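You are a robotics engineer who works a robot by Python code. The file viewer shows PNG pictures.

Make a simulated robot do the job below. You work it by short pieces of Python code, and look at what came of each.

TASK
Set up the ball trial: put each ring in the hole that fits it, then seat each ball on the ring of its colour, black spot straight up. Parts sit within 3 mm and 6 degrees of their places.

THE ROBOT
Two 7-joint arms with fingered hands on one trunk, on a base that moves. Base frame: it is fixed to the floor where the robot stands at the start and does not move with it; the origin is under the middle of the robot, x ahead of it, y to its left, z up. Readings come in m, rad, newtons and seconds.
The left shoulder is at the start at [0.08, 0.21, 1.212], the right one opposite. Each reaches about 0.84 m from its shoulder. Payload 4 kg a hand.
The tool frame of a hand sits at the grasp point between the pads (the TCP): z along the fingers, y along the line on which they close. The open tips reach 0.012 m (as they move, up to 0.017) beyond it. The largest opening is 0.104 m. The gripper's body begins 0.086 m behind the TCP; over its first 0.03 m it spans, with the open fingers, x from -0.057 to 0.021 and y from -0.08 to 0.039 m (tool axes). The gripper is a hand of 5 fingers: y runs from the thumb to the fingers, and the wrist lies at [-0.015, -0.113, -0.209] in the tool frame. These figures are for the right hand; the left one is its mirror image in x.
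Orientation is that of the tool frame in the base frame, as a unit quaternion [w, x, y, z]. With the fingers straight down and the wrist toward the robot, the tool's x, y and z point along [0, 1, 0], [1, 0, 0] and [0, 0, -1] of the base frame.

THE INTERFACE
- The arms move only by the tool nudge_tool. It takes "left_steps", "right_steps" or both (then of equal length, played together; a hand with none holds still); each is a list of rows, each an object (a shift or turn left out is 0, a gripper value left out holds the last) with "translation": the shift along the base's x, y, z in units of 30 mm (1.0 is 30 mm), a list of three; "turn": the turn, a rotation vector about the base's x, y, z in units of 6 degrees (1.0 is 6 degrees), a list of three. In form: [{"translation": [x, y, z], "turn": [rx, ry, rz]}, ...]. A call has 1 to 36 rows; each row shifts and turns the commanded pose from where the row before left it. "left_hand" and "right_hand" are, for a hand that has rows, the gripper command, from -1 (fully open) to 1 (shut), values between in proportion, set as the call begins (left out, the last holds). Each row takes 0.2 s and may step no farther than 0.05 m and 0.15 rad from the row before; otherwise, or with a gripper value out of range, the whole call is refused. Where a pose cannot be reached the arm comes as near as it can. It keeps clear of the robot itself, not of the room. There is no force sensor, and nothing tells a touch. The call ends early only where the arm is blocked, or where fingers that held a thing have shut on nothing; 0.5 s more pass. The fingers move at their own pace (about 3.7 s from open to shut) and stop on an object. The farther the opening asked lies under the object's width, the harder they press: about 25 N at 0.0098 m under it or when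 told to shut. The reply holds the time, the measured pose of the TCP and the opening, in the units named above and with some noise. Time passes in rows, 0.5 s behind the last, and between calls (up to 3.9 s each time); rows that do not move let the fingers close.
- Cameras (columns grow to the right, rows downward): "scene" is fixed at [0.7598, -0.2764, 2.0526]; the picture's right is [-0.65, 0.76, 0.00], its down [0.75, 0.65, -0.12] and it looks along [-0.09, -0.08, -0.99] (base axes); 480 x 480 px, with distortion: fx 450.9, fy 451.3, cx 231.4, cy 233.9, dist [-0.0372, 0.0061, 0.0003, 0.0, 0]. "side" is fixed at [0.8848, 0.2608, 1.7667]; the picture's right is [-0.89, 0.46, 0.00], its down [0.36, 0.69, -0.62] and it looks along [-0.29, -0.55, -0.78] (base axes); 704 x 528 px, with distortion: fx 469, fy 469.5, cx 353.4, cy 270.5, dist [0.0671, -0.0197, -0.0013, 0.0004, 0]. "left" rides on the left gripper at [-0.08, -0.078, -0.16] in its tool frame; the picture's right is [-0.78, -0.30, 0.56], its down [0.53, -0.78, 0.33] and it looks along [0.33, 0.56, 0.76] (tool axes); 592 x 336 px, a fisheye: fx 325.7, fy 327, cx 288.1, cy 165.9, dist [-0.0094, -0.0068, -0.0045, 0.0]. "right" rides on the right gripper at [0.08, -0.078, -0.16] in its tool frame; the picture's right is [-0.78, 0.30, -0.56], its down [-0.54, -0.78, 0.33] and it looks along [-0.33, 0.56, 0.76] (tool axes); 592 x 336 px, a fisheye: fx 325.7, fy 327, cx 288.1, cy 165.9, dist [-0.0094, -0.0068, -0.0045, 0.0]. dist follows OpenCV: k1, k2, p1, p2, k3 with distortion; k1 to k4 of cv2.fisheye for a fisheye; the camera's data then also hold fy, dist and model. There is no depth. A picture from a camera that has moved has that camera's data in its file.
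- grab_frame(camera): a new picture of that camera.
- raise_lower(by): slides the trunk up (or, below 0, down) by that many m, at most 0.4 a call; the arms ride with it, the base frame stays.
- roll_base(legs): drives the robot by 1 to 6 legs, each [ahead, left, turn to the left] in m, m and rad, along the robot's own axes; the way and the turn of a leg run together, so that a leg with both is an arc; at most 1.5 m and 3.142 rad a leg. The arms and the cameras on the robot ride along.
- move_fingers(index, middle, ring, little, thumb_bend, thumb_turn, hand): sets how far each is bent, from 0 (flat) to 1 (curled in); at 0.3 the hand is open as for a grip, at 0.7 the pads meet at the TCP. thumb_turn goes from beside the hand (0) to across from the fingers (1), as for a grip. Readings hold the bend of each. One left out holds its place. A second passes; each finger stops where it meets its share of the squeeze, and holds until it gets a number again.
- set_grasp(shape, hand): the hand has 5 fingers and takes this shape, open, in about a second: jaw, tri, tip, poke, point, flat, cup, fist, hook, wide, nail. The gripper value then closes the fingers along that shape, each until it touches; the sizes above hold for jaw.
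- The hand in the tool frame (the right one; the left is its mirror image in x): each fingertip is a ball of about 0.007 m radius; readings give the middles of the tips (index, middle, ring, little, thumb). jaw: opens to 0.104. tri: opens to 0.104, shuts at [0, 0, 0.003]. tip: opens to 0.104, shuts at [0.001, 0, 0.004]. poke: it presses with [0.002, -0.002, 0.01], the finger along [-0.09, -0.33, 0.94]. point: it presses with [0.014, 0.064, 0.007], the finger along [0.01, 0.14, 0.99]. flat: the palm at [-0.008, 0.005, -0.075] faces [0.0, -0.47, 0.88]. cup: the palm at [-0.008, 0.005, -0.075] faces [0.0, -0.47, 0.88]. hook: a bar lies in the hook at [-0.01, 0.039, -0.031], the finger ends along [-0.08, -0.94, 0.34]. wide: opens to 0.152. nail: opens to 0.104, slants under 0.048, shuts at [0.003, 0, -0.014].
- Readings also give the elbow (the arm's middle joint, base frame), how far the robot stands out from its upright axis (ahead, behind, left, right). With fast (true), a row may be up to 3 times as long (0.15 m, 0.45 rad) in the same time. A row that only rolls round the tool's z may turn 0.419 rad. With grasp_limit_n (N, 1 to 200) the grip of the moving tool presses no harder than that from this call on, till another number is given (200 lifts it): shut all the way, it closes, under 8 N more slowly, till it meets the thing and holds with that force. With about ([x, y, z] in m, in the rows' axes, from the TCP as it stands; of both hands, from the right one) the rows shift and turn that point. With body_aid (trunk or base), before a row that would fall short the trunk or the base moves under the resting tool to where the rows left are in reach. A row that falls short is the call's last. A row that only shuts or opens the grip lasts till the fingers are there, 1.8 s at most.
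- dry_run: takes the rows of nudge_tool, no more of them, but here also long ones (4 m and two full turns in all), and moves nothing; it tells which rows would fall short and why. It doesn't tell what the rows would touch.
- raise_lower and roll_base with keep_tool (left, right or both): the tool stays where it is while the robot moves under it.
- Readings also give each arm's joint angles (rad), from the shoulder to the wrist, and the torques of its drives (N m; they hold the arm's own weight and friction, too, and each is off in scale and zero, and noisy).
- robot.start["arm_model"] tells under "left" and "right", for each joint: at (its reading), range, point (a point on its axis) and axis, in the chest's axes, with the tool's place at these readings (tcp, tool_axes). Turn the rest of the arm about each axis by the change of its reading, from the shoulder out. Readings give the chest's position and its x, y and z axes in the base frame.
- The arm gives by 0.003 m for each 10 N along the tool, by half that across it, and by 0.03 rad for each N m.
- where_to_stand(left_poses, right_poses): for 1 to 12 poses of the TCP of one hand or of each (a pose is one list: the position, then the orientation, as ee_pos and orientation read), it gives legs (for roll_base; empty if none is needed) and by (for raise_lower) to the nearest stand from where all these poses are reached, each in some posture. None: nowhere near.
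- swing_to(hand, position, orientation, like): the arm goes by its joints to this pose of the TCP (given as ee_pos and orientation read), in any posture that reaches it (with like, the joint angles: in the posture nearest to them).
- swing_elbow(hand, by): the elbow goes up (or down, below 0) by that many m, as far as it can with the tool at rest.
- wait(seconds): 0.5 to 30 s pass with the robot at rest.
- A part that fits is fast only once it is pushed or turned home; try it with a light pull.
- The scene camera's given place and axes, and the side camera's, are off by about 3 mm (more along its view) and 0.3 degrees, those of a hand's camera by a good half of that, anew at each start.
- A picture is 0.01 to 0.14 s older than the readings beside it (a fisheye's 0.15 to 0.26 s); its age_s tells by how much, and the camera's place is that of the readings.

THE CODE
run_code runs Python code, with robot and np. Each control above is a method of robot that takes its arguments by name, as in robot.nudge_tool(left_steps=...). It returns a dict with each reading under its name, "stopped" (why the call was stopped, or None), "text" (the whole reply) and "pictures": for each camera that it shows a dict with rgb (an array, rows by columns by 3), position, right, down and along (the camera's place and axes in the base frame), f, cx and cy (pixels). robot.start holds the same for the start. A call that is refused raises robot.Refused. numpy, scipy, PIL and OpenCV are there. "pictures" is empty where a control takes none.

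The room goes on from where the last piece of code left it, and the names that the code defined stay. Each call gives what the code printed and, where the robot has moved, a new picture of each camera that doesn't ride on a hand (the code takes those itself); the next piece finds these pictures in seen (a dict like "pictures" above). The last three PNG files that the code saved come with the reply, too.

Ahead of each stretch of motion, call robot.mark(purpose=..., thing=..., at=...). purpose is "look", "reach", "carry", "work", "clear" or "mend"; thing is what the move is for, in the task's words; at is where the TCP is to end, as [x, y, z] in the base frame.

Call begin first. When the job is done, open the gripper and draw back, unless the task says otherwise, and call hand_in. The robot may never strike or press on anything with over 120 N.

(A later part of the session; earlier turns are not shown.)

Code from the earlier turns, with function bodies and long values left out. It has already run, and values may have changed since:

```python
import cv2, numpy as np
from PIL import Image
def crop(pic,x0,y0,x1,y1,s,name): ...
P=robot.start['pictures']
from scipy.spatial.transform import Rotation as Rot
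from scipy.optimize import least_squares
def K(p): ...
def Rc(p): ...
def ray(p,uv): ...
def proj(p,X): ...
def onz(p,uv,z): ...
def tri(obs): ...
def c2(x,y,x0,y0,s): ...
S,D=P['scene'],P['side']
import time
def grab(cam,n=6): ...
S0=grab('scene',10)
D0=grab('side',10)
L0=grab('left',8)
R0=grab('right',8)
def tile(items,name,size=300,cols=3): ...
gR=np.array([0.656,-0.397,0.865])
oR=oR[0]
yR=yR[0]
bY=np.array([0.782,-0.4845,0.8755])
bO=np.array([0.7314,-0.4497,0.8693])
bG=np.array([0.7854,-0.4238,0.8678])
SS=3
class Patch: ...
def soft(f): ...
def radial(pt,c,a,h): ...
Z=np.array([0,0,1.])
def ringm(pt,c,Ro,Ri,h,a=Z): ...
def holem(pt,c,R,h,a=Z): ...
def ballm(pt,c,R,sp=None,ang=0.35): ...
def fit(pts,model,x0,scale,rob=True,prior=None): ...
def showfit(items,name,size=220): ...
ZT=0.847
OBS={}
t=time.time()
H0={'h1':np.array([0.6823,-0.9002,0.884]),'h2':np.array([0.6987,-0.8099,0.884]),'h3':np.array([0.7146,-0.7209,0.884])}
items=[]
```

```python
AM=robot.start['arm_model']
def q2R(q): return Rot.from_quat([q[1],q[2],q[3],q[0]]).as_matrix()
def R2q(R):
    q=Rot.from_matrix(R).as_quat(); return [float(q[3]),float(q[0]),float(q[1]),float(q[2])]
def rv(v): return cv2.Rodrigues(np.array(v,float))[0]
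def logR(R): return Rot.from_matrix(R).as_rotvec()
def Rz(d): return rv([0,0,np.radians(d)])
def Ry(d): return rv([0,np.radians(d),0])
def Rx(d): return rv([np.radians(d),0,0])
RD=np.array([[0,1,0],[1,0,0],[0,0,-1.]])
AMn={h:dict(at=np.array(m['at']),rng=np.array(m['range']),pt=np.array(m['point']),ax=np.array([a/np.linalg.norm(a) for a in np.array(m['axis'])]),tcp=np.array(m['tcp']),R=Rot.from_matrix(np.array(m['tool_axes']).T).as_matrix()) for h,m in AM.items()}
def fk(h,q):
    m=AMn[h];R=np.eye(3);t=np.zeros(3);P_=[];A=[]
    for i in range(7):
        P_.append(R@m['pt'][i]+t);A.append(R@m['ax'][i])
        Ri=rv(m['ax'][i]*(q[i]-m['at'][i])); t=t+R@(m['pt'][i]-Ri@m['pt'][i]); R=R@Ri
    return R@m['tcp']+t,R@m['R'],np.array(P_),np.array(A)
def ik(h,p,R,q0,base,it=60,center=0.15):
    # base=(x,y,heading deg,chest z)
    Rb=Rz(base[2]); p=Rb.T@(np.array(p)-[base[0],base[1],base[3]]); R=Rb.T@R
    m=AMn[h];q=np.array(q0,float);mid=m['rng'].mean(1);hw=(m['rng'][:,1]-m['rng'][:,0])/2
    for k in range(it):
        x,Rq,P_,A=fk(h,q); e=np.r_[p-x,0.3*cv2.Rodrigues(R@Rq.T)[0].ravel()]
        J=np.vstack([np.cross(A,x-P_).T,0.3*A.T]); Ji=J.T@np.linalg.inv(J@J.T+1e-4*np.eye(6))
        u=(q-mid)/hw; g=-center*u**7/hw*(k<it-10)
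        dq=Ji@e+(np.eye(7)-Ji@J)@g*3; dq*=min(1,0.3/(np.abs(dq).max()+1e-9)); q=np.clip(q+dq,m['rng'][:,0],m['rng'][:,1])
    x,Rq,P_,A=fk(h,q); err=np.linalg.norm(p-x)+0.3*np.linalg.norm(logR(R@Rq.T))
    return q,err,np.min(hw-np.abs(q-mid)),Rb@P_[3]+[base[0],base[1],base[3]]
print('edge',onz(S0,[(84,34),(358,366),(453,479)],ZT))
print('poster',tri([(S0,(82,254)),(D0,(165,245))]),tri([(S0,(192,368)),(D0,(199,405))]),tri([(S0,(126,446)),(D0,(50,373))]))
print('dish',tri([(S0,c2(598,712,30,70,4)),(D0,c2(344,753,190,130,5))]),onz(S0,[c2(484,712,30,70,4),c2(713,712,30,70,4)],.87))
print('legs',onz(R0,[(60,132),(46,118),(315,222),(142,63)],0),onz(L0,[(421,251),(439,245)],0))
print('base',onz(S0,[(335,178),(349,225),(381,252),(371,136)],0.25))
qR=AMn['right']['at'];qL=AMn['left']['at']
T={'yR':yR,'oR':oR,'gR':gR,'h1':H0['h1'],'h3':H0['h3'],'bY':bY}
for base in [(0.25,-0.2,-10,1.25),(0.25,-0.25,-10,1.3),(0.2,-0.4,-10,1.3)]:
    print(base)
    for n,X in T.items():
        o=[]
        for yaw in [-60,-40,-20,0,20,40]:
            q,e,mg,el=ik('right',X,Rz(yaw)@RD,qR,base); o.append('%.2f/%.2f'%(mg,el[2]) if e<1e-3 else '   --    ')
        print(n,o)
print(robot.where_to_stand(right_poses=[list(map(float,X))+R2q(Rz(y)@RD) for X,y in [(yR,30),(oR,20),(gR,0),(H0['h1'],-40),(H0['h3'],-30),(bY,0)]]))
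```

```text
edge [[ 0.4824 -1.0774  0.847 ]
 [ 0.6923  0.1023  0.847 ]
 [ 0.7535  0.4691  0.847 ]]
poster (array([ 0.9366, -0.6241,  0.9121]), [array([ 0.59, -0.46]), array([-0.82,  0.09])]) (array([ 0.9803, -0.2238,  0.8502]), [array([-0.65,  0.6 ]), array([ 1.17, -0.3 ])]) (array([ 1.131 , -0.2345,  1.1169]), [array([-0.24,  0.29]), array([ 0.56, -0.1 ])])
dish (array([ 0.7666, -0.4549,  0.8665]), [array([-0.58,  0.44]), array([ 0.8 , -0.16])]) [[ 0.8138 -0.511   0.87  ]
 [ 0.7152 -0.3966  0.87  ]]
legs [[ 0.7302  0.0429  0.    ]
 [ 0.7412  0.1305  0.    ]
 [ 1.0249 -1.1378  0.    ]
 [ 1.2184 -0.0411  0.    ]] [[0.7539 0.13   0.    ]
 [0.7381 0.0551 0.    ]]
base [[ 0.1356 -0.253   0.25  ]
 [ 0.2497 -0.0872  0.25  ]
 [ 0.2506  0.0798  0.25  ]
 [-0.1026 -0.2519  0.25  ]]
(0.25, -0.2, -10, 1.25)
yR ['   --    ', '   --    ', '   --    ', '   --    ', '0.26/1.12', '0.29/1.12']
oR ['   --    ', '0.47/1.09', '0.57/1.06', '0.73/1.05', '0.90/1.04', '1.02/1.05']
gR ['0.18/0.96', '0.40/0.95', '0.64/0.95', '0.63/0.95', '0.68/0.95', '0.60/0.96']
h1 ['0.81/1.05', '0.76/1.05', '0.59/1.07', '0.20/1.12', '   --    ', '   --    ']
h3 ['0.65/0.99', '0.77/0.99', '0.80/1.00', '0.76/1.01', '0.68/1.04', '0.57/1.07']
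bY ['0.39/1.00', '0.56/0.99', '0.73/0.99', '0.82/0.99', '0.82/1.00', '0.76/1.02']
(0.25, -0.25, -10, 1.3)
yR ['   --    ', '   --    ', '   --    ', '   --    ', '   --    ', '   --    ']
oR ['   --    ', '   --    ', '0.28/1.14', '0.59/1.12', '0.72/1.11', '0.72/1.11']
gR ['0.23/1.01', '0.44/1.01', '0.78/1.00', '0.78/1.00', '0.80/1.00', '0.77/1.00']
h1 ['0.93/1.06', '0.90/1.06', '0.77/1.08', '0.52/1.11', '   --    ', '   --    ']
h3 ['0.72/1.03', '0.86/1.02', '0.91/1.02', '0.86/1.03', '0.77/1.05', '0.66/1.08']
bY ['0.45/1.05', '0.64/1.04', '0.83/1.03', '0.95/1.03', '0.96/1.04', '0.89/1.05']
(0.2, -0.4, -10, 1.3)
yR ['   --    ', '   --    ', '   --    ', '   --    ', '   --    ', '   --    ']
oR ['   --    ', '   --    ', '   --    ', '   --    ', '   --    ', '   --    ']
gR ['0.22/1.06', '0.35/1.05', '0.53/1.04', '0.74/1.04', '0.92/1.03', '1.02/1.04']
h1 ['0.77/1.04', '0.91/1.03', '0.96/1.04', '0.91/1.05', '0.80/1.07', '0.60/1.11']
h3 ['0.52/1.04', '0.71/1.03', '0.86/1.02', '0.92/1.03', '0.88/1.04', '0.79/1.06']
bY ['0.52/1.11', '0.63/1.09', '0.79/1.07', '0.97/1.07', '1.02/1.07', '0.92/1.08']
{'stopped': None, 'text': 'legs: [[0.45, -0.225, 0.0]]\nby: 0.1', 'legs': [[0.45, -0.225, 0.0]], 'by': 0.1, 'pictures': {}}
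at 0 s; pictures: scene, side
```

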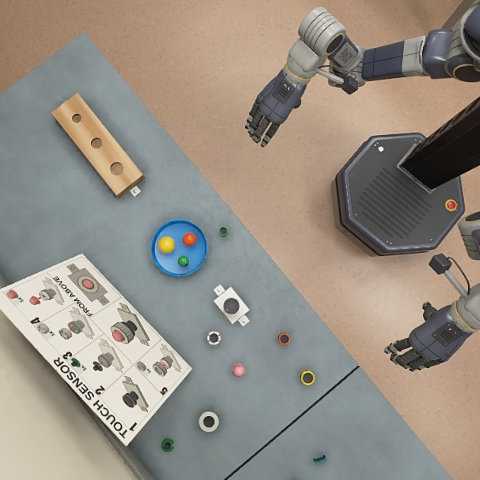

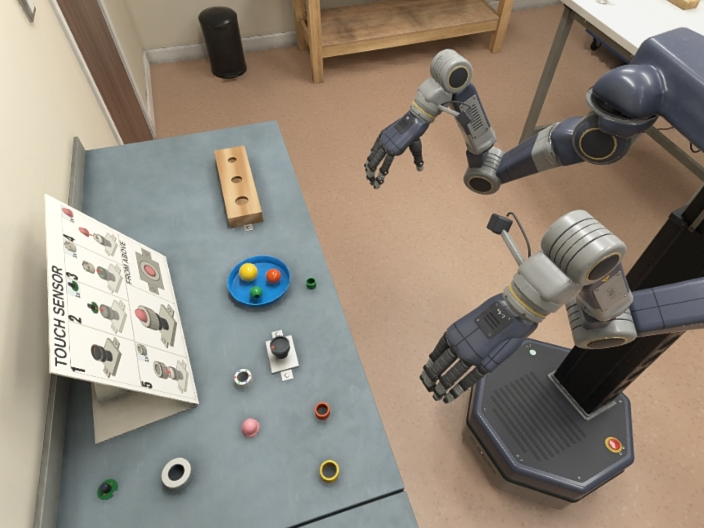

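```python
def spotdir(p,cuv,suv,X,R):
    o=np.array(p['position']); c=o+ray(p,cuv)*np.linalg.norm(X-o); d=ray(p,suv); t=d@(c-o); r2=(c-o)@(c-o)-t*t
    n=o+d*(t-np.sqrt(max(R*R-r2,0)))-c; return n/np.linalg.norm(n)
def tuv(p,X,h,x,y): return proj(p,X)+(np.array([x,y])-149.5)*2*h/300
def ae(s): return np.round([np.degrees(np.arctan2(s[1],s[0])),np.degrees(np.arccos(s[2]/np.linalg.norm(s)))],1)
print(ae(spotdir(S0,tuv(S0,bG,12,154,145),tuv(S0,bG,12,192,190),bG,.0148)),ae(spotdir(D0,tuv(D0,bG,14,146,148),tuv(D0,bG,14,151,189),bG,.0148)))
print(ae(spotdir(R0,tuv(R0,bO,18,139,129),tuv(R0,bO,18,104,207),bO,.018)))
for base in [(0.27,-0.2,0,1.25),(0.27,-0.2,0,1.29),(0.29,-0.22,0,1.30)]:
    print(base)
    for n,X,ln in [('yR',yR,0),('oR',oR,0),('gR',gR,0),('h1',H0['h1'],0),('h1',H0['h1']+[0,0,.02],-25),('h2',H0['h2']+[0,0,.02],50),('h2',H0['h2']+[0,0,.02],-30),('h3',H0['h3']+[0,0,.02],55),('h3',H0['h3']+[0,0,.02],-35),('bG',bG,45),('bO',bO,45)]:
        o=[]
        for yaw in [-90,-60,-40,-20,0,20,40,60,90]:
            q,e,mg,el=ik('right',X,Rz(yaw)@Rx(-ln)@RD,qR,base); o.append('%.2f/%.2f'%(mg,el[2]) if e<1e-3 else '   --    ')
        print(n,'%3d'%ln,' '.join(o))
```

```text
[82.5 63.1] [76.6 74.8]
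[-169.1  116.2]
(0.27, -0.2, 0, 1.25)
yR   0    --        --        --     0.19/1.12 0.57/1.09 0.73/1.07 0.76/1.07 0.67/1.08 0.21/1.12
oR   0    --     0.21/1.07 0.28/1.04 0.41/1.03 0.59/1.02 0.77/1.01 0.91/1.02 0.96/1.02 0.84/1.05
gR   0    --     0.20/0.95 0.55/0.97 0.48/0.97 0.46/0.97 0.51/0.96 0.45/0.95 0.32/0.95 0.51/1.03
h1   0 0.74/1.03 0.75/1.02 0.70/1.03 0.65/1.05 0.42/1.09    --        --        --        --    
h1 -25 0.80/1.00 0.69/1.02 0.63/1.06    --        --        --        --        --        --    
h2  50    --     0.44/1.03 0.67/1.00 0.74/0.97 0.71/0.96 0.68/0.96 0.62/0.97 0.50/1.00    --    
h2 -30 0.85/0.97 0.75/0.98 0.68/1.00 0.57/1.04 0.07/1.13    --        --        --        --    
h3  55    --     0.28/1.01 0.47/0.98 0.81/0.96 0.75/0.95 0.74/0.95 0.70/0.95 0.57/0.96 0.21/1.02
h3 -35 0.84/0.95 0.80/0.96 0.69/0.97 0.54/1.00 0.45/1.05 0.12/1.12    --        --        --    
bG  45    --     0.05/1.05 0.16/1.01 0.30/0.98 0.53/0.97 0.88/0.95 0.78/0.95 0.79/0.95 0.74/0.96
bO  45    --     0.12/1.00 0.17/0.97 0.30/0.96 0.62/0.95 0.70/0.96 0.62/0.97 0.65/0.96 0.52/0.95
(0.27, -0.2, 0, 1.29)
yR   0    --        --        --        --     0.43/1.12 0.61/1.11 0.65/1.11 0.55/1.12    --    
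oR   0    --     0.34/1.11 0.38/1.08 0.51/1.06 0.69/1.05 0.89/1.05 1.03/1.05 1.07/1.06 0.85/1.08
gR   0    --     0.56/1.01 0.65/1.02 0.58/1.02 0.57/1.02 0.61/1.01 0.55/0.99 0.39/0.99 0.46/1.03
h1   0 0.79/1.07 0.75/1.05 0.70/1.06 0.63/1.09 0.26/1.13    --        --        --        --    
h1 -25 0.80/1.03 0.69/1.05 0.51/1.10    --        --        --        --        --        --    
h2  50    --     0.52/1.07 0.75/1.03 0.75/1.00 0.71/1.00 0.68/1.00 0.61/1.01 0.42/1.04    --    
h2 -30 0.85/1.00 0.75/1.01 0.69/1.04 0.60/1.08    --        --        --        --        --    
h3  55    --     0.33/1.05 0.54/1.02 0.82/1.00 0.76/0.99 0.74/0.99 0.70/0.99 0.45/1.00 0.09/1.06
h3 -35 0.89/0.99 0.80/0.99 0.74/1.01 0.60/1.03 0.49/1.08    --        --        --        --    
bG  45    --     0.17/1.11 0.21/1.05 0.36/1.02 0.61/1.01 0.99/0.99 0.89/0.99 0.88/0.99 0.72/0.99
bO  45    --     0.08/1.04 0.19/1.01 0.36/1.00 0.72/0.99 0.81/1.01 0.74/1.01 0.77/1.00 0.58/0.99
(0.29, -0.22, 0, 1.3)
yR   0    --        --        --        --     0.35/1.14 0.57/1.12 0.62/1.12 0.54/1.12    --    
oR   0    --     0.32/1.13 0.39/1.09 0.51/1.07 0.69/1.06 0.88/1.06 1.04/1.06 1.10/1.06 0.88/1.09
gR   0    --     0.65/1.03 0.65/1.04 0.57/1.05 0.55/1.04 0.58/1.03 0.60/1.01 0.41/1.00 0.36/1.02
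h1   0 0.82/1.06 0.74/1.05 0.69/1.05 0.64/1.07 0.52/1.11    --        --        --        --    
h1 -25 0.78/1.03 0.69/1.05 0.62/1.08 0.09/1.16    --        --        --        --        --    
h2  50    --     0.48/1.06 0.75/1.03 0.75/1.01 0.72/1.00 0.70/1.00 0.63/1.01 0.41/1.03    --    
h2 -30 0.83/1.00 0.75/1.01 0.68/1.03 0.60/1.07 0.24/1.14    --        --        --        --    
h3  55    --     0.31/1.04 0.52/1.02 0.79/1.00 0.76/1.00 0.77/1.00 0.68/1.00 0.42/1.00 0.11/1.05
h3 -35 0.85/1.00 0.79/1.00 0.74/1.01 0.57/1.03 0.47/1.07 0.27/1.13    --        --        --    
bG  45    --     0.11/1.10 0.18/1.05 0.33/1.03 0.57/1.01 0.90/1.00 0.88/1.01 0.87/1.01 0.68/1.00
bO  45    --     0.07/1.04 0.16/1.02 0.32/1.01 0.72/1.00 0.70/1.04 0.71/1.04 0.74/1.02 0.53/1.00
at 0 s; pictures: none, as the robot has not moved
```

```python
from scipy.spatial.transform import Slerp
from scipy.ndimage import gaussian_filter1d
ST=dict(robot.start); LOG=[]
def upd(r,show=True):
    global ST
    for k,v in r.items():
        if k!='pictures': ST[k]=v
    LOG.append(dict(ST))
    if show: rep()
    return r
def pose(h='right'): return np.array(ST[h+'_ee_pos'],float),q2R(ST[h+'_orientation'])
def rep():
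    p,R=pose()
    print('t',ST['time'],'stop',ST['stopped'],'p',p,'ypr',np.round(Rot.from_matrix(R@RD.T).as_euler('ZYX',degrees=True),2),'w',ST['right_gripper_width'])
    print('  q',np.array(ST['right_joint angles']),'tq',np.array(ST['right_joint torques']),'elb',np.array(ST['right_elbow']),'chest',np.array(ST['chest position']))
    print('  bend',ST['right_bend'],'tips',np.round(np.array(ST['right_fingertips'])*1000,1).tolist())
def path(wps,h='right',v=0.035,w=0.11,blend=0.8,start=None,ramp=2.0):
    P_=[start or pose(h)]+list(wps); ps=np.array([p for p,R in P_],float); Rs=Rot.from_matrix([R for p,R in P_])
    L=[max(np.linalg.norm(ps[i+1]-ps[i])/v,(Rs[i+1]*Rs[i].inv()).magnitude()/w,1e-4) for i in range(len(ps)-1)]
    s=np.r_[0,np.cumsum(L)]; n=max(1,int(np.ceil(s[-1]+min(ramp,s[-1]))))
    tt=np.arange(n)+.5; vel=np.minimum(1,np.minimum(tt,n-tt)/max(ramp,1e-6)); u=np.r_[0,np.cumsum(vel)]; u*=s[-1]/u[-1]
    ds=np.linspace(0,s[-1],400); pp=np.array([np.interp(ds,s,ps[:,k]) for k in range(3)]).T; qq=Slerp(s,Rs)(np.clip(ds,0,s[-1])).as_quat()
    for i in range(1,400):
        if qq[i]@qq[i-1]<0: qq[i]*=-1
    X=np.c_[pp,qq]
    if blend>0 and len(wps)>1:
        E=np.vstack([2*X[0]-X[:0:-1],X,2*X[-1]-X[-2::-1]]); X=gaussian_filter1d(E,min(90,blend/ds[1]),axis=0)[399:799]
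    X=np.array([np.interp(u,ds,X[:,k]) for k in range(7)]).T
    return [(x[:3],Rot.from_quat(x[3:]).as_matrix()) for x in X]
def rows(pa): return [dict(translation=((b[0]-a[0])/0.03).tolist(),turn=(logR(b[1]@a[1].T)/np.radians(6)).tolist()) for a,b in zip(pa,pa[1:])]
def gval(w): return float(np.clip(1-2*w/0.104,-1,1))
def go(wps,grip=None,h='right',hold=0,lim=None,**k):
    rs=rows(path(wps,h,**k))+[dict(translation=[0,0,0])]*hold
    a={h+'_steps':rs}
    if grip is not None: a[h+'_hand']=grip
    if lim is not None: a['grasp_limit_n']=lim
    print(len(rs),'rows')
    return upd(robot.nudge_tool(**a))
def dry(wps,h='right',**k): print(robot.dry_run(**{h+'_steps':rows(path(wps,h,**k))})['text'])
def mark(pu,th,at): robot.mark(purpose=pu,thing=th,at=[float(x) for x in at])
wp=[(np.array([0.40,0.46,1.12]),Rz(25)@RD)]
dry(wp,'left')
mark('reach','green ring',gR)
r=go(wp,h='left',v=0.045)
print(r['text'],r['pictures'].keys())
r=upd(robot.raise_lower(by=0.08))
r=upd(robot.roll_base(legs=[[0.29,-0.22,0]]))
print(r['text'])
```

```text
every row is in reach
left fingertips at the last pose, as now bent (base frame): [[0.453, 0.48, 1.117], [0.447, 0.495, 1.116], [0.44, 0.511, 1.12], [0.431, 0.524, 1.139], [0.344, 0.435, 1.118]]
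13 rows
t 3.9 stop None p [ 0.4028 -0.4399  1.058 ] ypr [0.   0.16 0.16] w 0.1037
  q [ 1.164  0.859 -0.365  1.864  0.84  -2.    -0.222] tq [-0.07 11.41  2.    1.81  0.22  0.74  0.08] elb [ 0.1583 -0.4131  1.0008] chest [ 0.0019 -0.001   1.2106]
  bend [0.3, 0.3, 0.3, 0.3, 0.3, 0.97] tips [[6.2, 57.2, 2.9], [-10.9, 59.3, 4.2], [-28.0, 59.5, -0.5], [-43.2, 57.3, -18.7], [0.5, -59.0, 1.2]]
time: 3.9
left_ee_pos: [0.398, 0.4618, 1.1182]
left_orientation: [0.0, 0.537, 0.844, 0.002]
left_gripper_width: 0.1038
left_shape: jaw
left_bend: [0.3, 0.3, 0.3, 0.3, 0.3, 0.97]
left_fingertips: [[-0.0064, 0.0577, 0.0032], [0.0117, 0.0588, 0.0043], [0.0279, 0.0596, -0.0004], [0.0428, 0.057, -0.0188], [0.0003, -0.059, 0.0025]]
left_joint angles: [-0.126, 1.676, 1.185, 1.885, -1.155, -1.721, -1.223]
left_joint torques: [-0.31, 11.42, -3.74, -1.47, 0.97, 0.32, -0.12]
left_elbow: [0.3743, 0.1538, 1.235]
right_ee_pos: [0.4028, -0.4399, 1.058]
right_orientation: [-0.002, 0.707, 0.707, 0.0]
right_gripper_width: 0.1037
right_shape: jaw
right_bend: [0.3, 0.3, 0.3, 0.3, 0.3, 0.97]
right_fingertips: [[0.0062, 0.0572, 0.0029], [-0.0109, 0.0593, 0.0042], [-0.028, 0.0595, -0.0005], [-0.0432, 0.0573, -0.0187], [0.0005, -0.059, 0.0012]]
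right_joint angles: [1.164, 0.859, -0.365, 1.864, 0.84, -2.0, -0.222]
right_joint torques: [-0.07, 11.41, 2.0, 1.81, 0.22, 0.74, 0.08]
right_elbow: [0.1583, -0.4131, 1.0008]
left joints allow a turn about the tool's z of: [1.047, -2.793]
trunk travel left (down, up): [-0.587, 0.253]
robot x, y, heading: [0.003, 0.0007, -0.002]
stands out: [0.479, 0.27, 0.533, 0.503]
chest position: [0.0019, -0.001, 1.2106]
chest axes: [[1.0, 0.0, -0.0023], [0.0, 1.0, 0.0006], [0.0023, -0.0006, 1.0]] dict_keys([])
t 5.4 stop None p [ 0.4037 -0.4409  1.1379] ypr [0.   0.16 0.16] w 0.1037
  q [ 1.166  0.859 -0.367  1.861  0.84  -1.997 -0.225] tq [ 0.12 11.64  2.64  1.73  0.25  0.64  0.14] elb [ 0.1579 -0.4071  1.0827] chest [ 0.0025 -0.0013  1.2912]
  bend [0.3, 0.3, 0.3, 0.3, 0.3, 0.97] tips [[6.2, 57.2, 2.9], [-10.9, 59.3, 4.2], [-28.0, 59.5, -0.5], [-43.2, 57.3, -18.7], [0.5, -59.0, 1.2]]
t 8.3 stop None p [ 0.6936 -0.6624  1.1371] ypr [-0.08  0.16  0.16] w 0.1037
  q [ 1.166  0.859 -0.365  1.862  0.841 -2.    -0.223] tq [ 0.43 11.01  2.05  2.26  0.33  0.66  0.1 ] elb [ 0.4508 -0.6289  1.0805] chest [ 0.2948 -0.2217  1.2909]
  bend [0.3, 0.3, 0.3, 0.3, 0.3, 0.97] tips [[6.2, 57.2, 2.9], [-10.9, 59.3, 4.2], [-28.0, 59.5, -0.5], [-43.2, 57.3, -18.7], [0.5, -59.0, 1.2]]
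time: 8.3
left_ee_pos: [0.6909, 0.2394, 1.1991]
left_orientation: [-0.001, 0.537, 0.843, 0.002]
left_gripper_width: 0.1038
left_shape: jaw
left_bend: [0.3, 0.3, 0.3, 0.3, 0.3, 0.97]
left_fingertips: [[-0.0064, 0.0577, 0.0032], [0.0117, 0.0588, 0.0043], [0.0279, 0.0596, -0.0004], [0.0428, 0.057, -0.0188], [0.0003, -0.059, 0.0025]]
left_joint angles: [-0.126, 1.674, 1.183, 1.885, -1.155, -1.723, -1.223]
left_joint torques: [0.12, 12.62, -3.98, -0.91, 0.85, 0.16, -0.11]
left_elbow: [0.6667, -0.066, 1.3151]
right_ee_pos: [0.6936, -0.6624, 1.1371]
right_orientation: [-0.002, 0.708, 0.707, 0.0]
right_gripper_width: 0.1037
right_shape: jaw
right_bend: [0.3, 0.3, 0.3, 0.3, 0.3, 0.97]
right_fingertips: [[0.0062, 0.0572, 0.0029], [-0.0109, 0.0593, 0.0042], [-0.028, 0.0595, -0.0005], [-0.0432, 0.0573, -0.0187], [0.0005, -0.059, 0.0012]]
right_joint angles: [1.166, 0.859, -0.365, 1.862, 0.841, -2.0, -0.223]
right_joint torques: [0.43, 11.01, 2.05, 2.26, 0.33, 0.66, 0.1]
right_elbow: [0.4508, -0.6289, 1.0805]
trunk travel left (down, up): [-0.667, 0.173]
robot x, y, heading: [0.2892, -0.2209, -0.001]
stands out: [0.479, 0.27, 0.533, 0.503]
chest position: [0.2948, -0.2217, 1.2909]
chest axes: [[1.0, -0.0014, -0.0027], [0.0014, 1.0, 0.0008], [0.0027, -0.0008, 1.0]]
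at 8 s; pictures: scene, side
```

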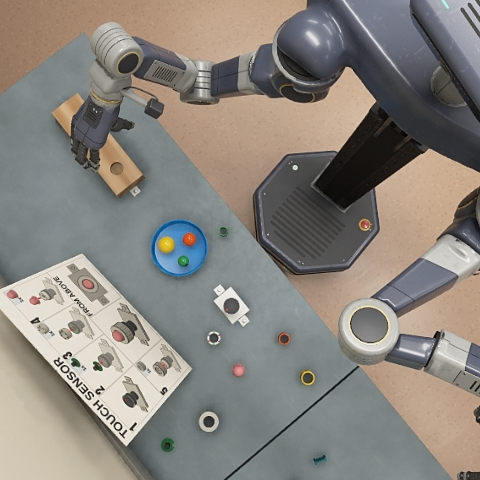

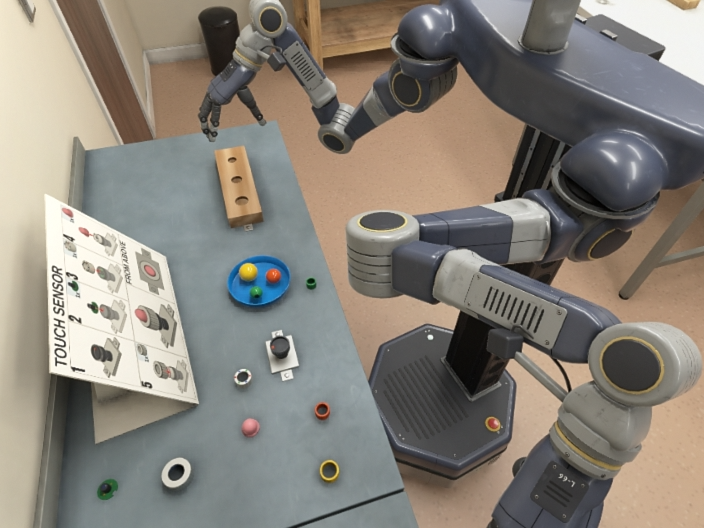

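```python
ql=np.array([1.2,0.85,-0.2,1.8,0.3,-1.8,-0.2])
x,R,P_,A=fk('left',ql); ch=np.array(ST['chest position']); print(x+ch,P_[3]+ch,Rot.from_matrix(R@RD.T).as_euler('ZYX',degrees=True))
q0=np.array(ST['left_joint angles'])
for t in np.linspace(0,1,6):
    a=fk('left',q0+(ql-q0)*t); print(a[0]+ch,a[2][3]+ch)
mark('reach','green ring',gR)
r=upd(robot.swing_to(hand='left',position=(x+ch).tolist(),orientation=R2q(R),like=ql.tolist()))
print(ST['left_ee_pos'],ST['left_elbow'],ST['left_joint angles'])
r=upd(robot.set_grasp(shape='tri',hand='right'))
VIEWS=[]
def look(n=4,name='a.png'):
    p=grab('right',n); p['tcp']=pose(); p['st']=dict(ST); VIEWS.append(p)
    x,R=pose(); print('view',len(VIEWS)-1,'cam in tool',R.T@(p['position']-x))
    if name: crop(p,0,0,592,336,2,name)
    return p
V=look()
```

```text
[0.6489 0.381  1.1599] [0.4455 0.1892 1.078 ] [36.8641 -9.3434  8.4207]
[0.6875 0.2404 1.1993] [ 0.6661 -0.0659  1.3151]
[0.6644 0.3319 1.2663] [0.6697 0.0159 1.2608]
[0.6488 0.38   1.3131] [0.6419 0.0927 1.2083]
[0.6507 0.4001 1.3126] [0.5881 0.1521 1.1594]
[0.6564 0.4026 1.2561] [0.5184 0.1854 1.1157]
[0.6489 0.381  1.1599] [0.4455 0.1892 1.078 ]
t 13.1 stop None p [ 0.6936 -0.6595  1.1397] ypr [-0.08  0.24  0.08] w 0.1037
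  q [ 1.164  0.86  -0.367  1.859  0.84  -1.998 -0.222] tq [ 0.23 11.26  2.03  1.78  0.2   0.74  0.12] elb [ 0.4498 -0.6319  1.0818] chest [ 0.2936 -0.2194  1.2894]
  bend [0.3, 0.3, 0.3, 0.3, 0.3, 0.97] tips [[6.2, 57.2, 2.9], [-10.9, 59.3, 4.2], [-28.0, 59.5, -0.5], [-43.2, 57.3, -18.7], [0.5, -59.0, 1.2]]
[0.6492, 0.3806, 1.1593] [0.3066, 0.2516, 1.1588] [1.759, 1.166, -0.96, 1.803, 0.806, -1.503, 0.271]
t 14.0 stop None p [ 0.6936 -0.6595  1.1397] ypr [-0.08  0.24  0.08] w 0.1022
  q [ 1.164  0.86  -0.367  1.861  0.84  -1.998 -0.222] tq [ 0.22 11.22  2.19  2.08  0.22  0.77  0.11] elb [ 0.4498 -0.6319  1.0818] chest [ 0.2936 -0.2194  1.2894]
  bend [0.31, 0.3, 0.92, 0.93, 0.3, 0.97] tips [[8.4, 57.9, 2.7], [-9.3, 58.6, 4.5], [-24.2, -8.0, -50.9], [-38.0, -10.0, -57.8], [-0.1, -60.1, 2.7]]
view 0 cam in tool [ 0.0796 -0.0787 -0.1597]
at 14 s; pictures: scene, side, a.png
```

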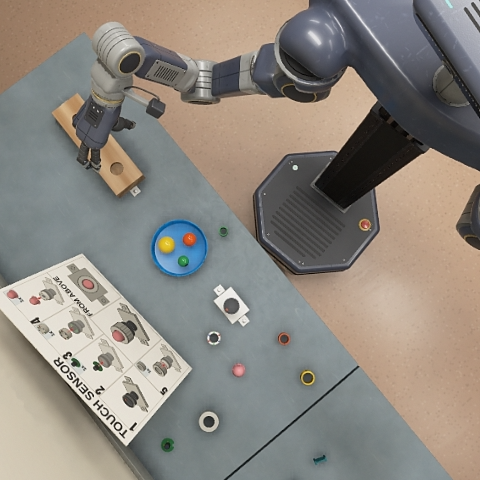

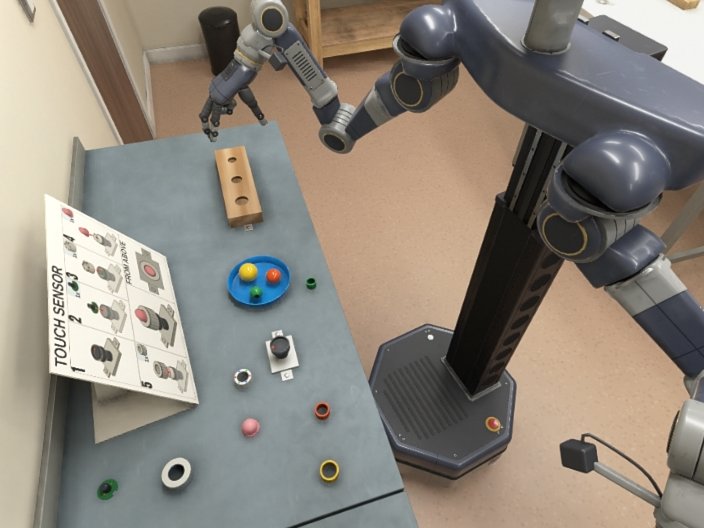

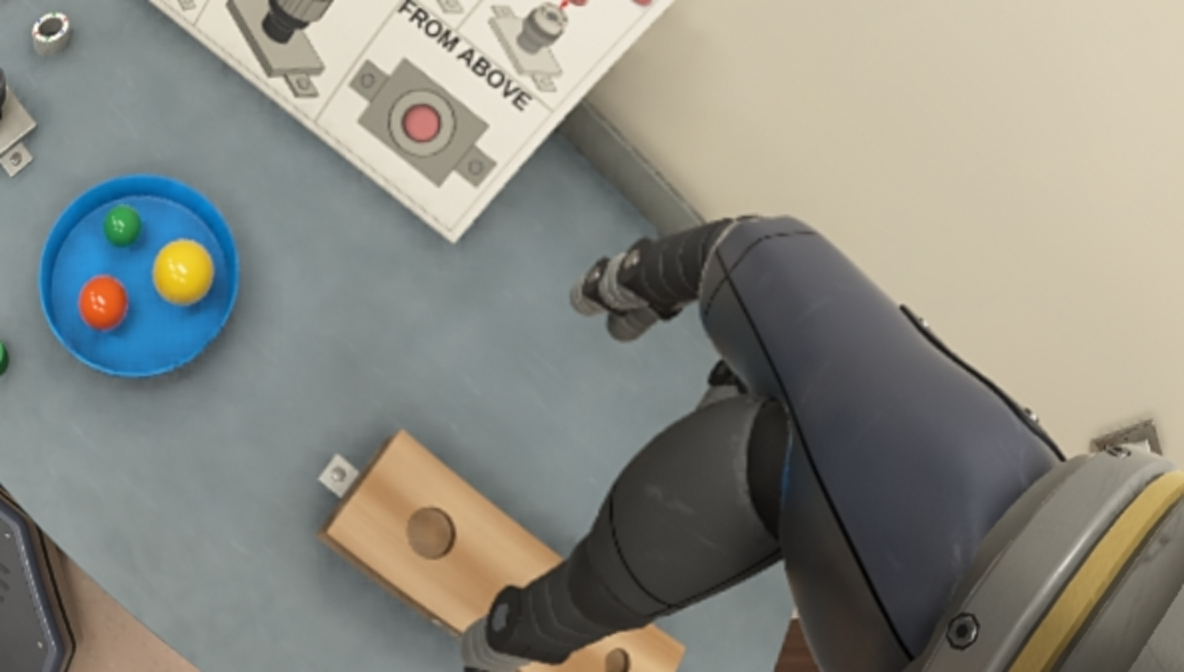

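```python
gR=np.array([0.657,-0.394,0.865])
mark('reach','green ring',gR)
wp=[(gR+[0,-0.01,0.12],Rz(-10)@RD),(gR+[0,0,0.045],Rz(-10)@RD)]
dry(wp)
r=go(wp,grip=gval(0.048))
V=look()
```

```text
every row is in reach
right fingertips at the last pose, as now bent (base frame): [[0.715, -0.396, 0.907], [0.713, -0.414, 0.906], [0.644, -0.418, 0.961], [0.641, -0.429, 0.967], [0.597, -0.384, 0.908]]
13 rows
t 18.6 stop None p [ 0.656  -0.3932  0.91  ] ypr [-9.73 -0.25 -0.06] w 0.0474
  q [ 1.539  0.674 -2.244  2.175 -0.058 -1.374  1.089] tq [ 0.43  4.06  2.66  4.98 -0.67  0.38  0.17] elb [ 0.3628 -0.6254  1.0643] chest [ 0.2931 -0.2194  1.2914]
  bend [0.52, 0.51, 0.95, 0.96, 0.52, 1.0] tips [[9.7, 30.9, 4.0], [-9.1, 30.9, 4.3], [-24.9, -6.7, -54.8], [-36.0, -7.4, -61.9], [0.0, -31.7, 2.6]]
view 1 cam in tool [ 0.079  -0.0797 -0.1598]
at 19 s; pictures: scene, side, a.png
```

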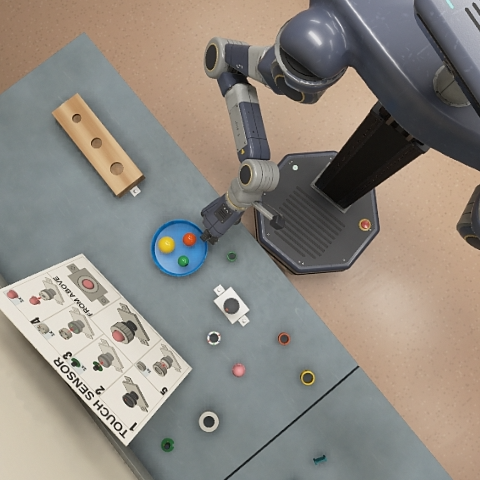

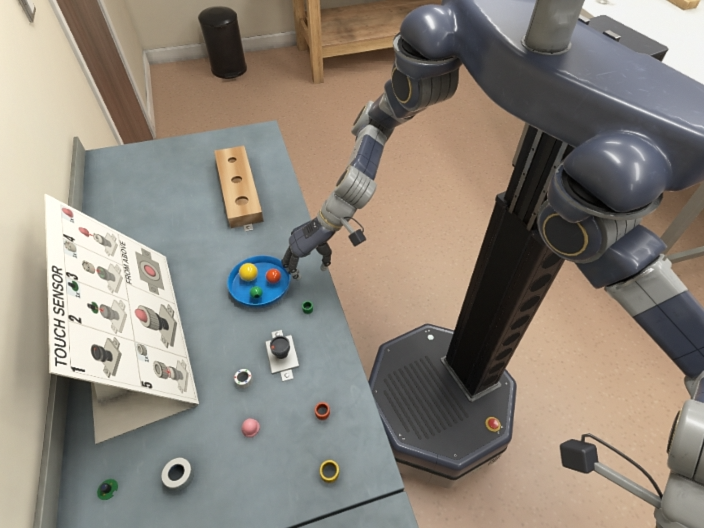

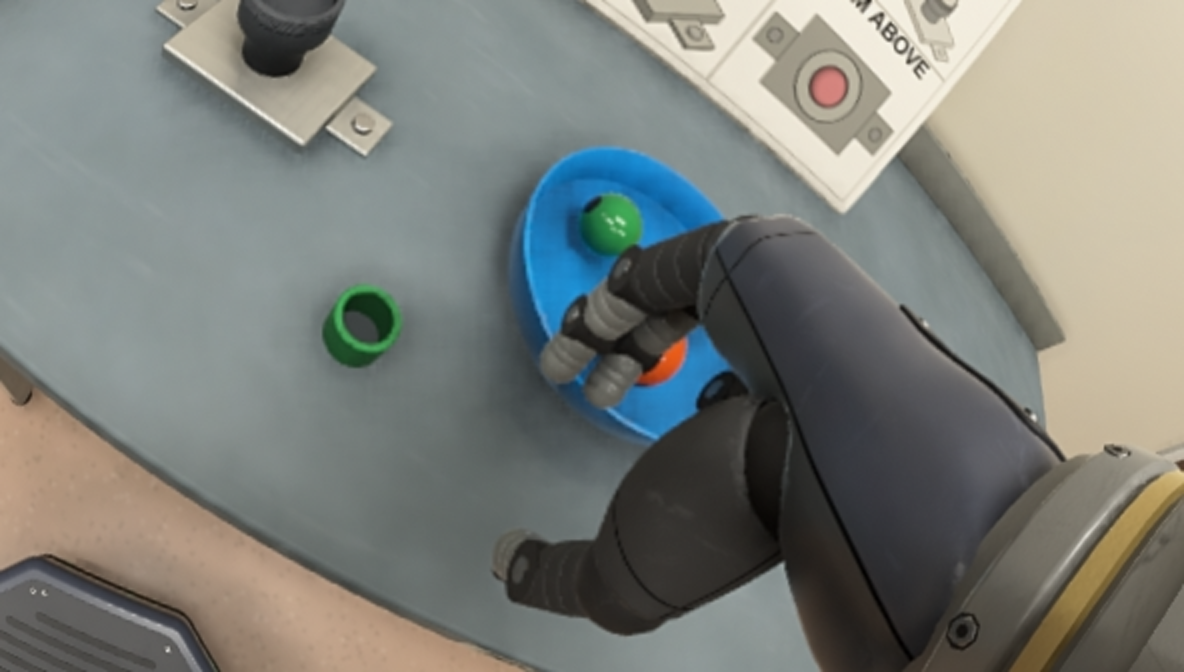

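```python
YUV=np.array([[.299,.587,.114],[-.169,-.331,.5],[.5,-.419,-.081]]);YUVi=np.linalg.inv(YUV)
def _down(s,m,sig):
    m=cv2.GaussianBlur(m,(0,0),sig*SS,borderType=cv2.BORDER_REPLICATE)
    return cv2.resize(m,(s.w,s.h),interpolation=cv2.INTER_AREA)
def _solve(s,ms,full=False):
    y=s.im.reshape(-1,3)@YUV.T; w=(s.wt*s.rw).ravel()[:,None]; out=np.zeros_like(y)
    for sig,ch in [(s.sig,[0]),(1.0,[1,2])]:
        cols=[];reg=[]
        for m,deg in ms:
            m=_down(s,m,sig)
            for i in range(deg+1):
                for j in range(deg+1-i): cols.append((m*s.u**i*s.v**j).ravel()); reg.append(1e-4 if i+j==0 else 3e-2)
        A=np.array(cols).T; Aw=A*w
        out[:,ch]=A@np.linalg.solve(Aw.T@Aw+np.diag(reg),Aw.T@(y[:,ch]*w))
    if full: return (out@YUVi.T).reshape(s.h,s.w,3)
    return ((out-y)*w*[1,1.5,1.5]).ravel()
Patch.solve=_solve
Patch.__init__.__defaults__=(None,0.45)
S1=grab('scene',5);D1=grab('side',5)
d=np.abs(S1['rgbf']-S0['rgbf']).sum(-1); Image.fromarray(cv2.resize(np.clip(d*2,0,255).astype(np.uint8),None,fx=1.5,fy=1.5)).save('b.png')
X=onz(V,(184,157),0.866); print(X); items=[]
for cn,p in [('S',S1),('D',D1),('V1',V)]:
    pt=Patch(p,X-[0,0,.009],.021)
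    if cn=='V1':
        mod=lambda pt,x:ringm(pt,np.array([x[0],x[1],0.866]),x[2],x[3],x[4]); x0=[X[0],X[1],.0118,.009,.018]
    else:
        mod=lambda pt,x:ringm(pt,np.array([x[0],x[1],0.866]),.0118,.009,.018); x0=X[:2]
    x,e=fit([pt],mod,x0,.001); OBS['gR2',cn]=proj(p,[x[0],x[1],.866])
    print(cn,x*1000,round(e,1)); items.append((pt,mod(pt,x)))
showfit(items,'a.png')
print(tri([(S1,OBS['gR2','S']),(D1,OBS['gR2','D']),(V,OBS['gR2','V1'])]))
def overlay(p,curves,box,s,name):
    x0,y0,x1,y1=box; im=cv2.resize(p['rgb'][y0:y1,x0:x1],None,fx=s,fy=s,interpolation=cv2.INTER_CUBIC)
    for C in curves:
        uv=(proj(p,C).reshape(-1,2)-[x0,y0]+.5)*s-.5
        for u in uv: cv2.circle(im,(int(round(u[0])),int(round(u[1]))),1,(255,0,255),-1)
    Image.fromarray(im).save(name)
def circ(c,r,a=Z,n=36):
    a=a/np.linalg.norm(a); e=np.cross(a,[1,0.1,0.02]);e/=np.linalg.norm(e);f=np.cross(a,e);t=np.linspace(0,2*np.pi,n,endpoint=False)[:,None]
    return c+r*(np.cos(t)*e+np.sin(t)*f)
def sph(p,c,r,n=24): return circ(c,r,c-p['position'],n)
def tipsw(p):
    x,R=p['tcp']; return [x+R@np.array(t) for t in np.array(p['st']['right_fingertips'])[[0,1,4]]]
overlay(V,[sph(V,t,.007) for t in tipsw(V)],(220,140,360,320),5,'c.png')
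```

```text
[ 0.6919 -0.3327  0.866 ]
S [ 691.3483 -335.0884] 2.0
D [ 694.5773 -335.6228] 1.8
V1 [ 690.8003 -332.7796   12.382     9.564    18.1982] 1.7
(array([ 0.6925, -0.3348,  0.8646]), [array([-0.2 ,  0.43]), array([1.01, 0.25]), array([ 2.74, -0.15])])
at 19 s; pictures: b.png, a.png, c.png
```

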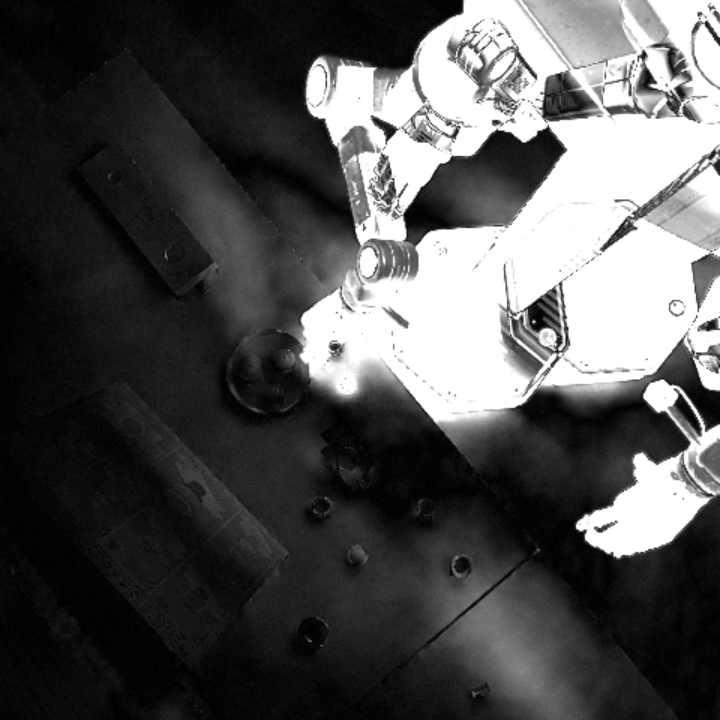

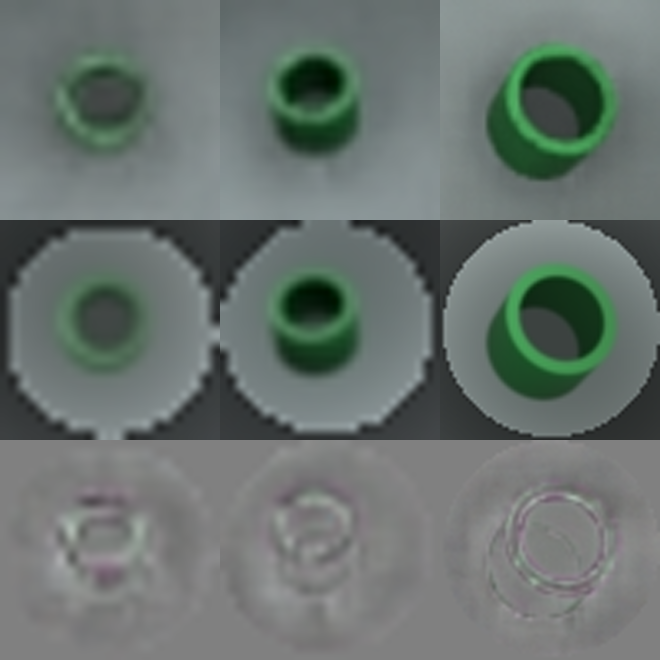

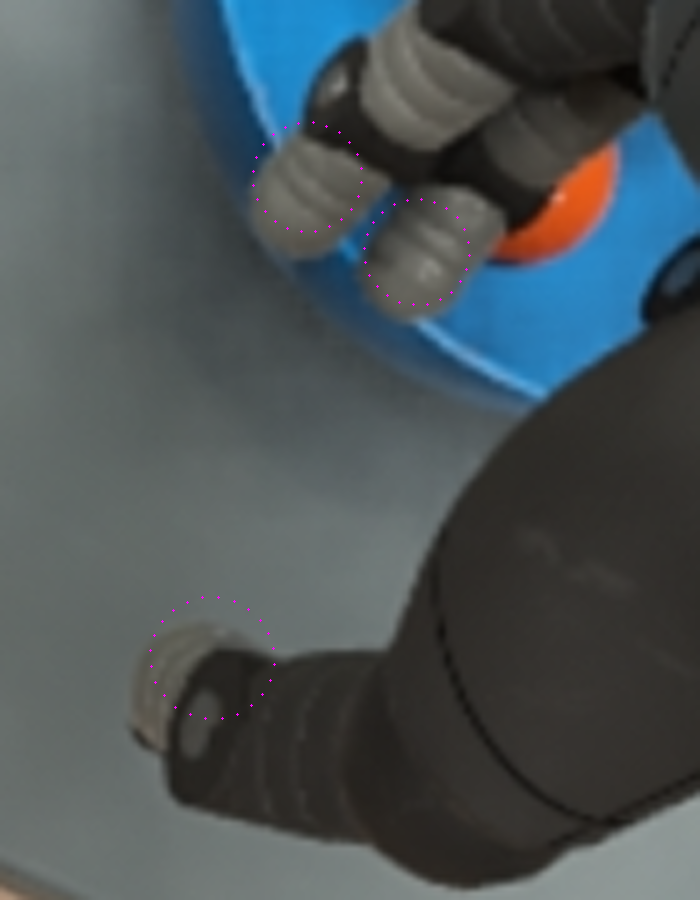

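```python
R0['tcp']=(np.array(robot.start['right_ee_pos']),q2R(robot.start['right_orientation'])); R0['st']=robot.start
CAM={'S':S0,'D':D0,'L':L0,'R':R0,'V0':VIEWS[0],'V1':VIEWS[1]}
for k in ['R','V0','V1']:
    p=CAM[k];x,R=p['tcp'];print(k,R.T@(p['position']-x),np.degrees(logR(R.T@Rc(p))))
from scipy.ndimage import map_coordinates
def balledge(p,X,R,col,n=72,win=3.5,fixR=False,excl=None):
    im=p['rgbf']; f={'G':(im[...,1]-np.maximum(im[...,0],im[...,2])),'O':im[...,0]-im[...,2],'Y':np.minimum(im[...,0],im[...,1])-im[...,2]}[col]
    o=np.array(p['position']); dist=np.linalg.norm(X-o); d=(X-o)/dist; al=np.arcsin(R/dist)
    for it in range(3):
        e=np.cross(d,[1,0.1,0.02]);e/=np.linalg.norm(e);g=np.cross(d,e);E=[];W=[]
        for t in np.linspace(0,2*np.pi,n,endpoint=False):
            a=al+np.linspace(-win,win,41)/p['f']; dd=np.cos(a)[:,None]*d+np.sin(a)[:,None]*(np.cos(t)*e+np.sin(t)*g); uv=proj(p,dd)
            if uv.min()<0 or uv[:,0].max()>im.shape[1]-1 or uv[:,1].max()>im.shape[0]-1: continue
            v=map_coordinates(f,[uv[:,1],uv[:,0]],order=1); gr=np.maximum(-np.gradient(gaussian_filter1d(v,2)),0)
            gr=np.maximum(gr-0.5*gr.max(),0)
            if v[:8].mean()-v[-8:].mean()<12: continue
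            q=gr@dd; E.append(q/np.linalg.norm(q))
        E=np.array(E)
        def res(z):
            dd=d+z[0]*e+z[1]*g;dd/=np.linalg.norm(dd);return (np.arccos(E@dd)-al-(0 if fixR else z[2]))*p['f']
        s=least_squares(res,[0,0,0],loss='cauchy',f_scale=0.4,x_scale=1e-3); z=s.x
        d=d+z[0]*e+z[1]*g;d/=np.linalg.norm(d);al+=0 if fixR else z[2]
    return d,al,np.median(np.abs(s.fun)),E
BR={'bG':.015,'bO':.018,'bY':.0225}
for n,X,cs in [('bG',bG,['S','D','R','V0','V1']),('bO',bO,['S','D','R','V0']),('bY',bY,['S','D','R','V0'])]:
    for c in cs:
        p=CAM[c];d,al,e,E=balledge(p,X,BR[n],n[1]);OBS[n,c]=proj(p,p['position']+d);print(n,c,round(np.sin(al)*np.linalg.norm(X-p['position'])*1000,2),round(e,2),OBS[n,c]-proj(p,X))
items=[]
for n,c,X,R in [('h3','V0',H0['h3'],.0178)]+[(n,c,H0[n],R) for n,R in [('h1',.0122),('h2',.015),('h3',.0178)] for c in 'SD']:
    p=CAM[c];pt=Patch(p,X,R+.005);mod=lambda pt,x:holem(pt,np.array([x[0],x[1],0.884]),x[2],.005)
    x,e=fit([pt],mod,[X[0],X[1],R],.001);OBS[n,c]=proj(p,[x[0],x[1],.884]);print(n,c,x*1000,round(e,1));items.append((pt,mod(pt,x)))
for n,X,Ro,cams in [('gR',gR,.0124,'SDR'),('oR',oR,.015,'SDL'),('yR',yR,.018,'SDL')]:
    for cn in cams:
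        p=CAM[cn];X1=onz(p,OBS[n,cn],.866);pt=Patch(p,X1-[0,0,.009],Ro+.008)
        mod=lambda pt,x:ringm(pt,np.array([x[0],x[1],0.866]),x[2],x[3],.018)
        x,e=fit([pt],mod,[X1[0],X1[1],Ro,Ro*.77],.001);OBS[n,cn]=proj(p,[x[0],x[1],.866]);print(n,cn,x*1000,round(e,1))
showfit(items,'a.png',150)
tile([(CAM[c],proj(CAM[c],t),25) for c in ['R','V0','V1'] for t in tipsw(CAM[c])],'b.png')
```

```text
R [ 0.0818 -0.0778 -0.1601] [-38.8767  38.4227 143.4942]
V0 [ 0.0796 -0.0787 -0.1597] [-38.8012  38.6368 143.5921]
V1 [ 0.079  -0.0797 -0.1598] [-38.534   38.6    143.6942]
Traceback (most recent call last):
  File "code11", line 28, in <module>
    p=CAM[c];d,al,e,E=balledge(p,X,BR[n],n[1]);OBS[n,c]=proj(p,p['position']+d);print(n,c,round(np.sin(al)*np.linalg.norm(X-p['position'])*1000,2),round(e,2),OBS[n,c]-proj(p,X))
                      ~~~~~~~~^^^^^^^^^^^^^^^^
  File "code11", line 22, in balledge
    s=least_squares(res,[0,0,0],loss='cauchy',f_scale=0.4,x_scale=1e-3); z=s.x
  File "code11", line 21, in res
    dd=d+z[0]*e+z[1]*g;dd/=np.linalg.norm(dd);return (np.arccos(E@dd)-al-(0 if fixR else z[2]))*p['f']
                                                                ~^~~
ValueError: matmul: Input operand 1 has a mismatch in its core dimension 0, with gufunc signature (n?,k),(k,m?)->(n?,m?) (size 3 is different from 0)
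at 19 s; pictures: none, as the robot has not moved
```

```python
def balledge(p,X,R,col,n=72,win=3.5,fixR=False,excl=None):
    im=p['rgbf']; f={'G':(im[...,1]-np.maximum(im[...,0],im[...,2])),'O':im[...,0]-im[...,2],'Y':np.minimum(im[...,0],im[...,1])-im[...,2]}[col]
    o=np.array(p['position']); dist=np.linalg.norm(X-o); d=(X-o)/dist; al=np.arcsin(R/dist)
    for it in range(3):
        e=np.cross(d,[1,0.1,0.02]);e/=np.linalg.norm(e);g=np.cross(d,e);E=[];W=[]
        for t in np.linspace(0,2*np.pi,n,endpoint=False):
            a=al+np.linspace(-win,win,41)/p['f']; dd=np.cos(a)[:,None]*d+np.sin(a)[:,None]*(np.cos(t)*e+np.sin(t)*g); uv=proj(p,o+dd)
            if uv.min()<0 or uv[:,0].max()>im.shape[1]-1 or uv[:,1].max()>im.shape[0]-1: continue
            if excl is not None and excl[int(round(uv[20,1])),int(round(uv[20,0]))]==0: continue
            v=map_coordinates(f,[uv[:,1],uv[:,0]],order=1); gr=np.maximum(-np.gradient(gaussian_filter1d(v,2)),0)
            gr=np.maximum(gr-0.5*gr.max(),0)
            if v[:8].mean()-v[-8:].mean()<12: continue
            q=gr@dd; E.append(q/np.linalg.norm(q))
        E=np.array(E)
        def res(z):
            dd=d+z[0]*e+z[1]*g;dd/=np.linalg.norm(dd);return (np.arccos(E@dd)-al-(0 if fixR else z[2]))*p['f']
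        s=least_squares(res,[0,0,0],loss='cauchy',f_scale=0.4,x_scale=1e-3); z=s.x
        d=d+z[0]*e+z[1]*g;d/=np.linalg.norm(d);al+=0 if fixR else z[2]
    return d,al,np.median(np.abs(s.fun)),E
for n,X,cs in [('bG',bG,['S','D','R','V0','V1']),('bO',bO,['S','D','R','V0']),('bY',bY,['S','D','R','V0'])]:
    for c in cs:
        p=CAM[c];d,al,e,E=balledge(p,X,BR[n],n[1]);OBS[n,c]=proj(p,p['position']+d);print(n,c,round(np.sin(al)*np.linalg.norm(X-p['position'])*1000,2),round(e,2),OBS[n,c]-proj(p,X))
items=[]
for n,c,X,R in [('h3','V0',H0['h3'],.0178)]+[(n,c,H0[n],R) for n,R in [('h1',.0122),('h2',.015),('h3',.0178)] for c in 'SD']:
    p=CAM[c];pt=Patch(p,X,R+.005);mod=lambda pt,x:holem(pt,np.array([x[0],x[1],0.884]),x[2],.005)
    x,e=fit([pt],mod,[X[0],X[1],R],.001);OBS[n,c]=proj(p,[x[0],x[1],.884]);print(n,c,x*1000,round(e,1));items.append((pt,mod(pt,x)))
for n,X,Ro,cams in [('gR',gR,.0124,'SDR'),('oR',oR,.015,'SDL'),('yR',yR,.018,'SDL')]:
    for cn in cams:
        p=CAM[cn];X1=onz(p,OBS[n,cn],.866);pt=Patch(p,X1-[0,0,.009],Ro+.008)
        mod=lambda pt,x:ringm(pt,np.array([x[0],x[1],0.866]),x[2],x[3],.018)
        x,e=fit([pt],mod,[X1[0],X1[1],Ro,Ro*.77],.001);OBS[n,cn]=proj(p,[x[0],x[1],.866]);print(n,cn,x*1000,round(e,1))
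showfit(items,'a.png',150)
tile([(CAM[c],proj(CAM[c],t),25) for c in ['R','V0','V1'] for t in tipsw(CAM[c])],'b.png')
```

```text
bG S 13.58 0.04 [ 0.2659 -0.6333]
bG D 13.43 0.1 [-0.5733 -0.2631]
bG R 13.7 0.07 [-1.673  -1.2979]
bG V0 13.96 0.03 [-3.2716 -1.1406]
bG V1 14.13 0.17 [-1.7858  0.1991]
bO S 17.18 0.03 [ 0.2309 -0.2922]
bO D 16.88 0.11 [-0.6391 -0.2607]
bO R 17.04 0.22 [-1.4401 -2.5569]
bO V0 17.38 0.07 [-3.8766 -2.0762]
bY S 21.62 0.04 [ 0.332  -0.5056]
bY D 21.46 0.09 [-0.3227 -0.1497]
bY R 21.42 0.22 [-2.1424 -0.9935]
bY V0 21.86 0.05 [-3.6492 -0.6004]
h3 V0 [ 713.5872 -716.1479   19.176 ] 2.8
h1 S [ 683.1839 -898.8366   12.3346] 3.0
h1 D [ 681.8158 -897.7407   12.1688] 3.2
h2 S [ 698.9019 -809.4555   14.9226] 2.7
h2 D [ 698.8846 -808.9716   14.6577] 2.9
h3 S [ 715.4805 -719.8632   17.6685] 2.6
h3 D [ 715.4268 -719.9849   17.2305] 2.8
gR S [ 655.1129 -396.6199   12.4468    9.8476] 1.9
gR D [ 658.1101 -396.2086   12.1027    9.4688] 1.9
gR R [ 656.897  -391.8809   12.2944    9.1141] 2.0
oR S [764.3314 -93.624   14.3636  11.335 ] 2.0
oR D [769.6895 -94.842   14.7227  11.1041] 2.4
oR L [773.3306 -94.9673  15.325   10.6449] 2.3
yR S [800.4396  15.5828  16.8006  14.0417] 2.3
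yR D [806.1897  13.9539  17.4336  13.4468] 2.9
yR L [810.3806  14.7387  18.3939  12.7245] 2.3
at 19 s; pictures: a.png, b.png
```

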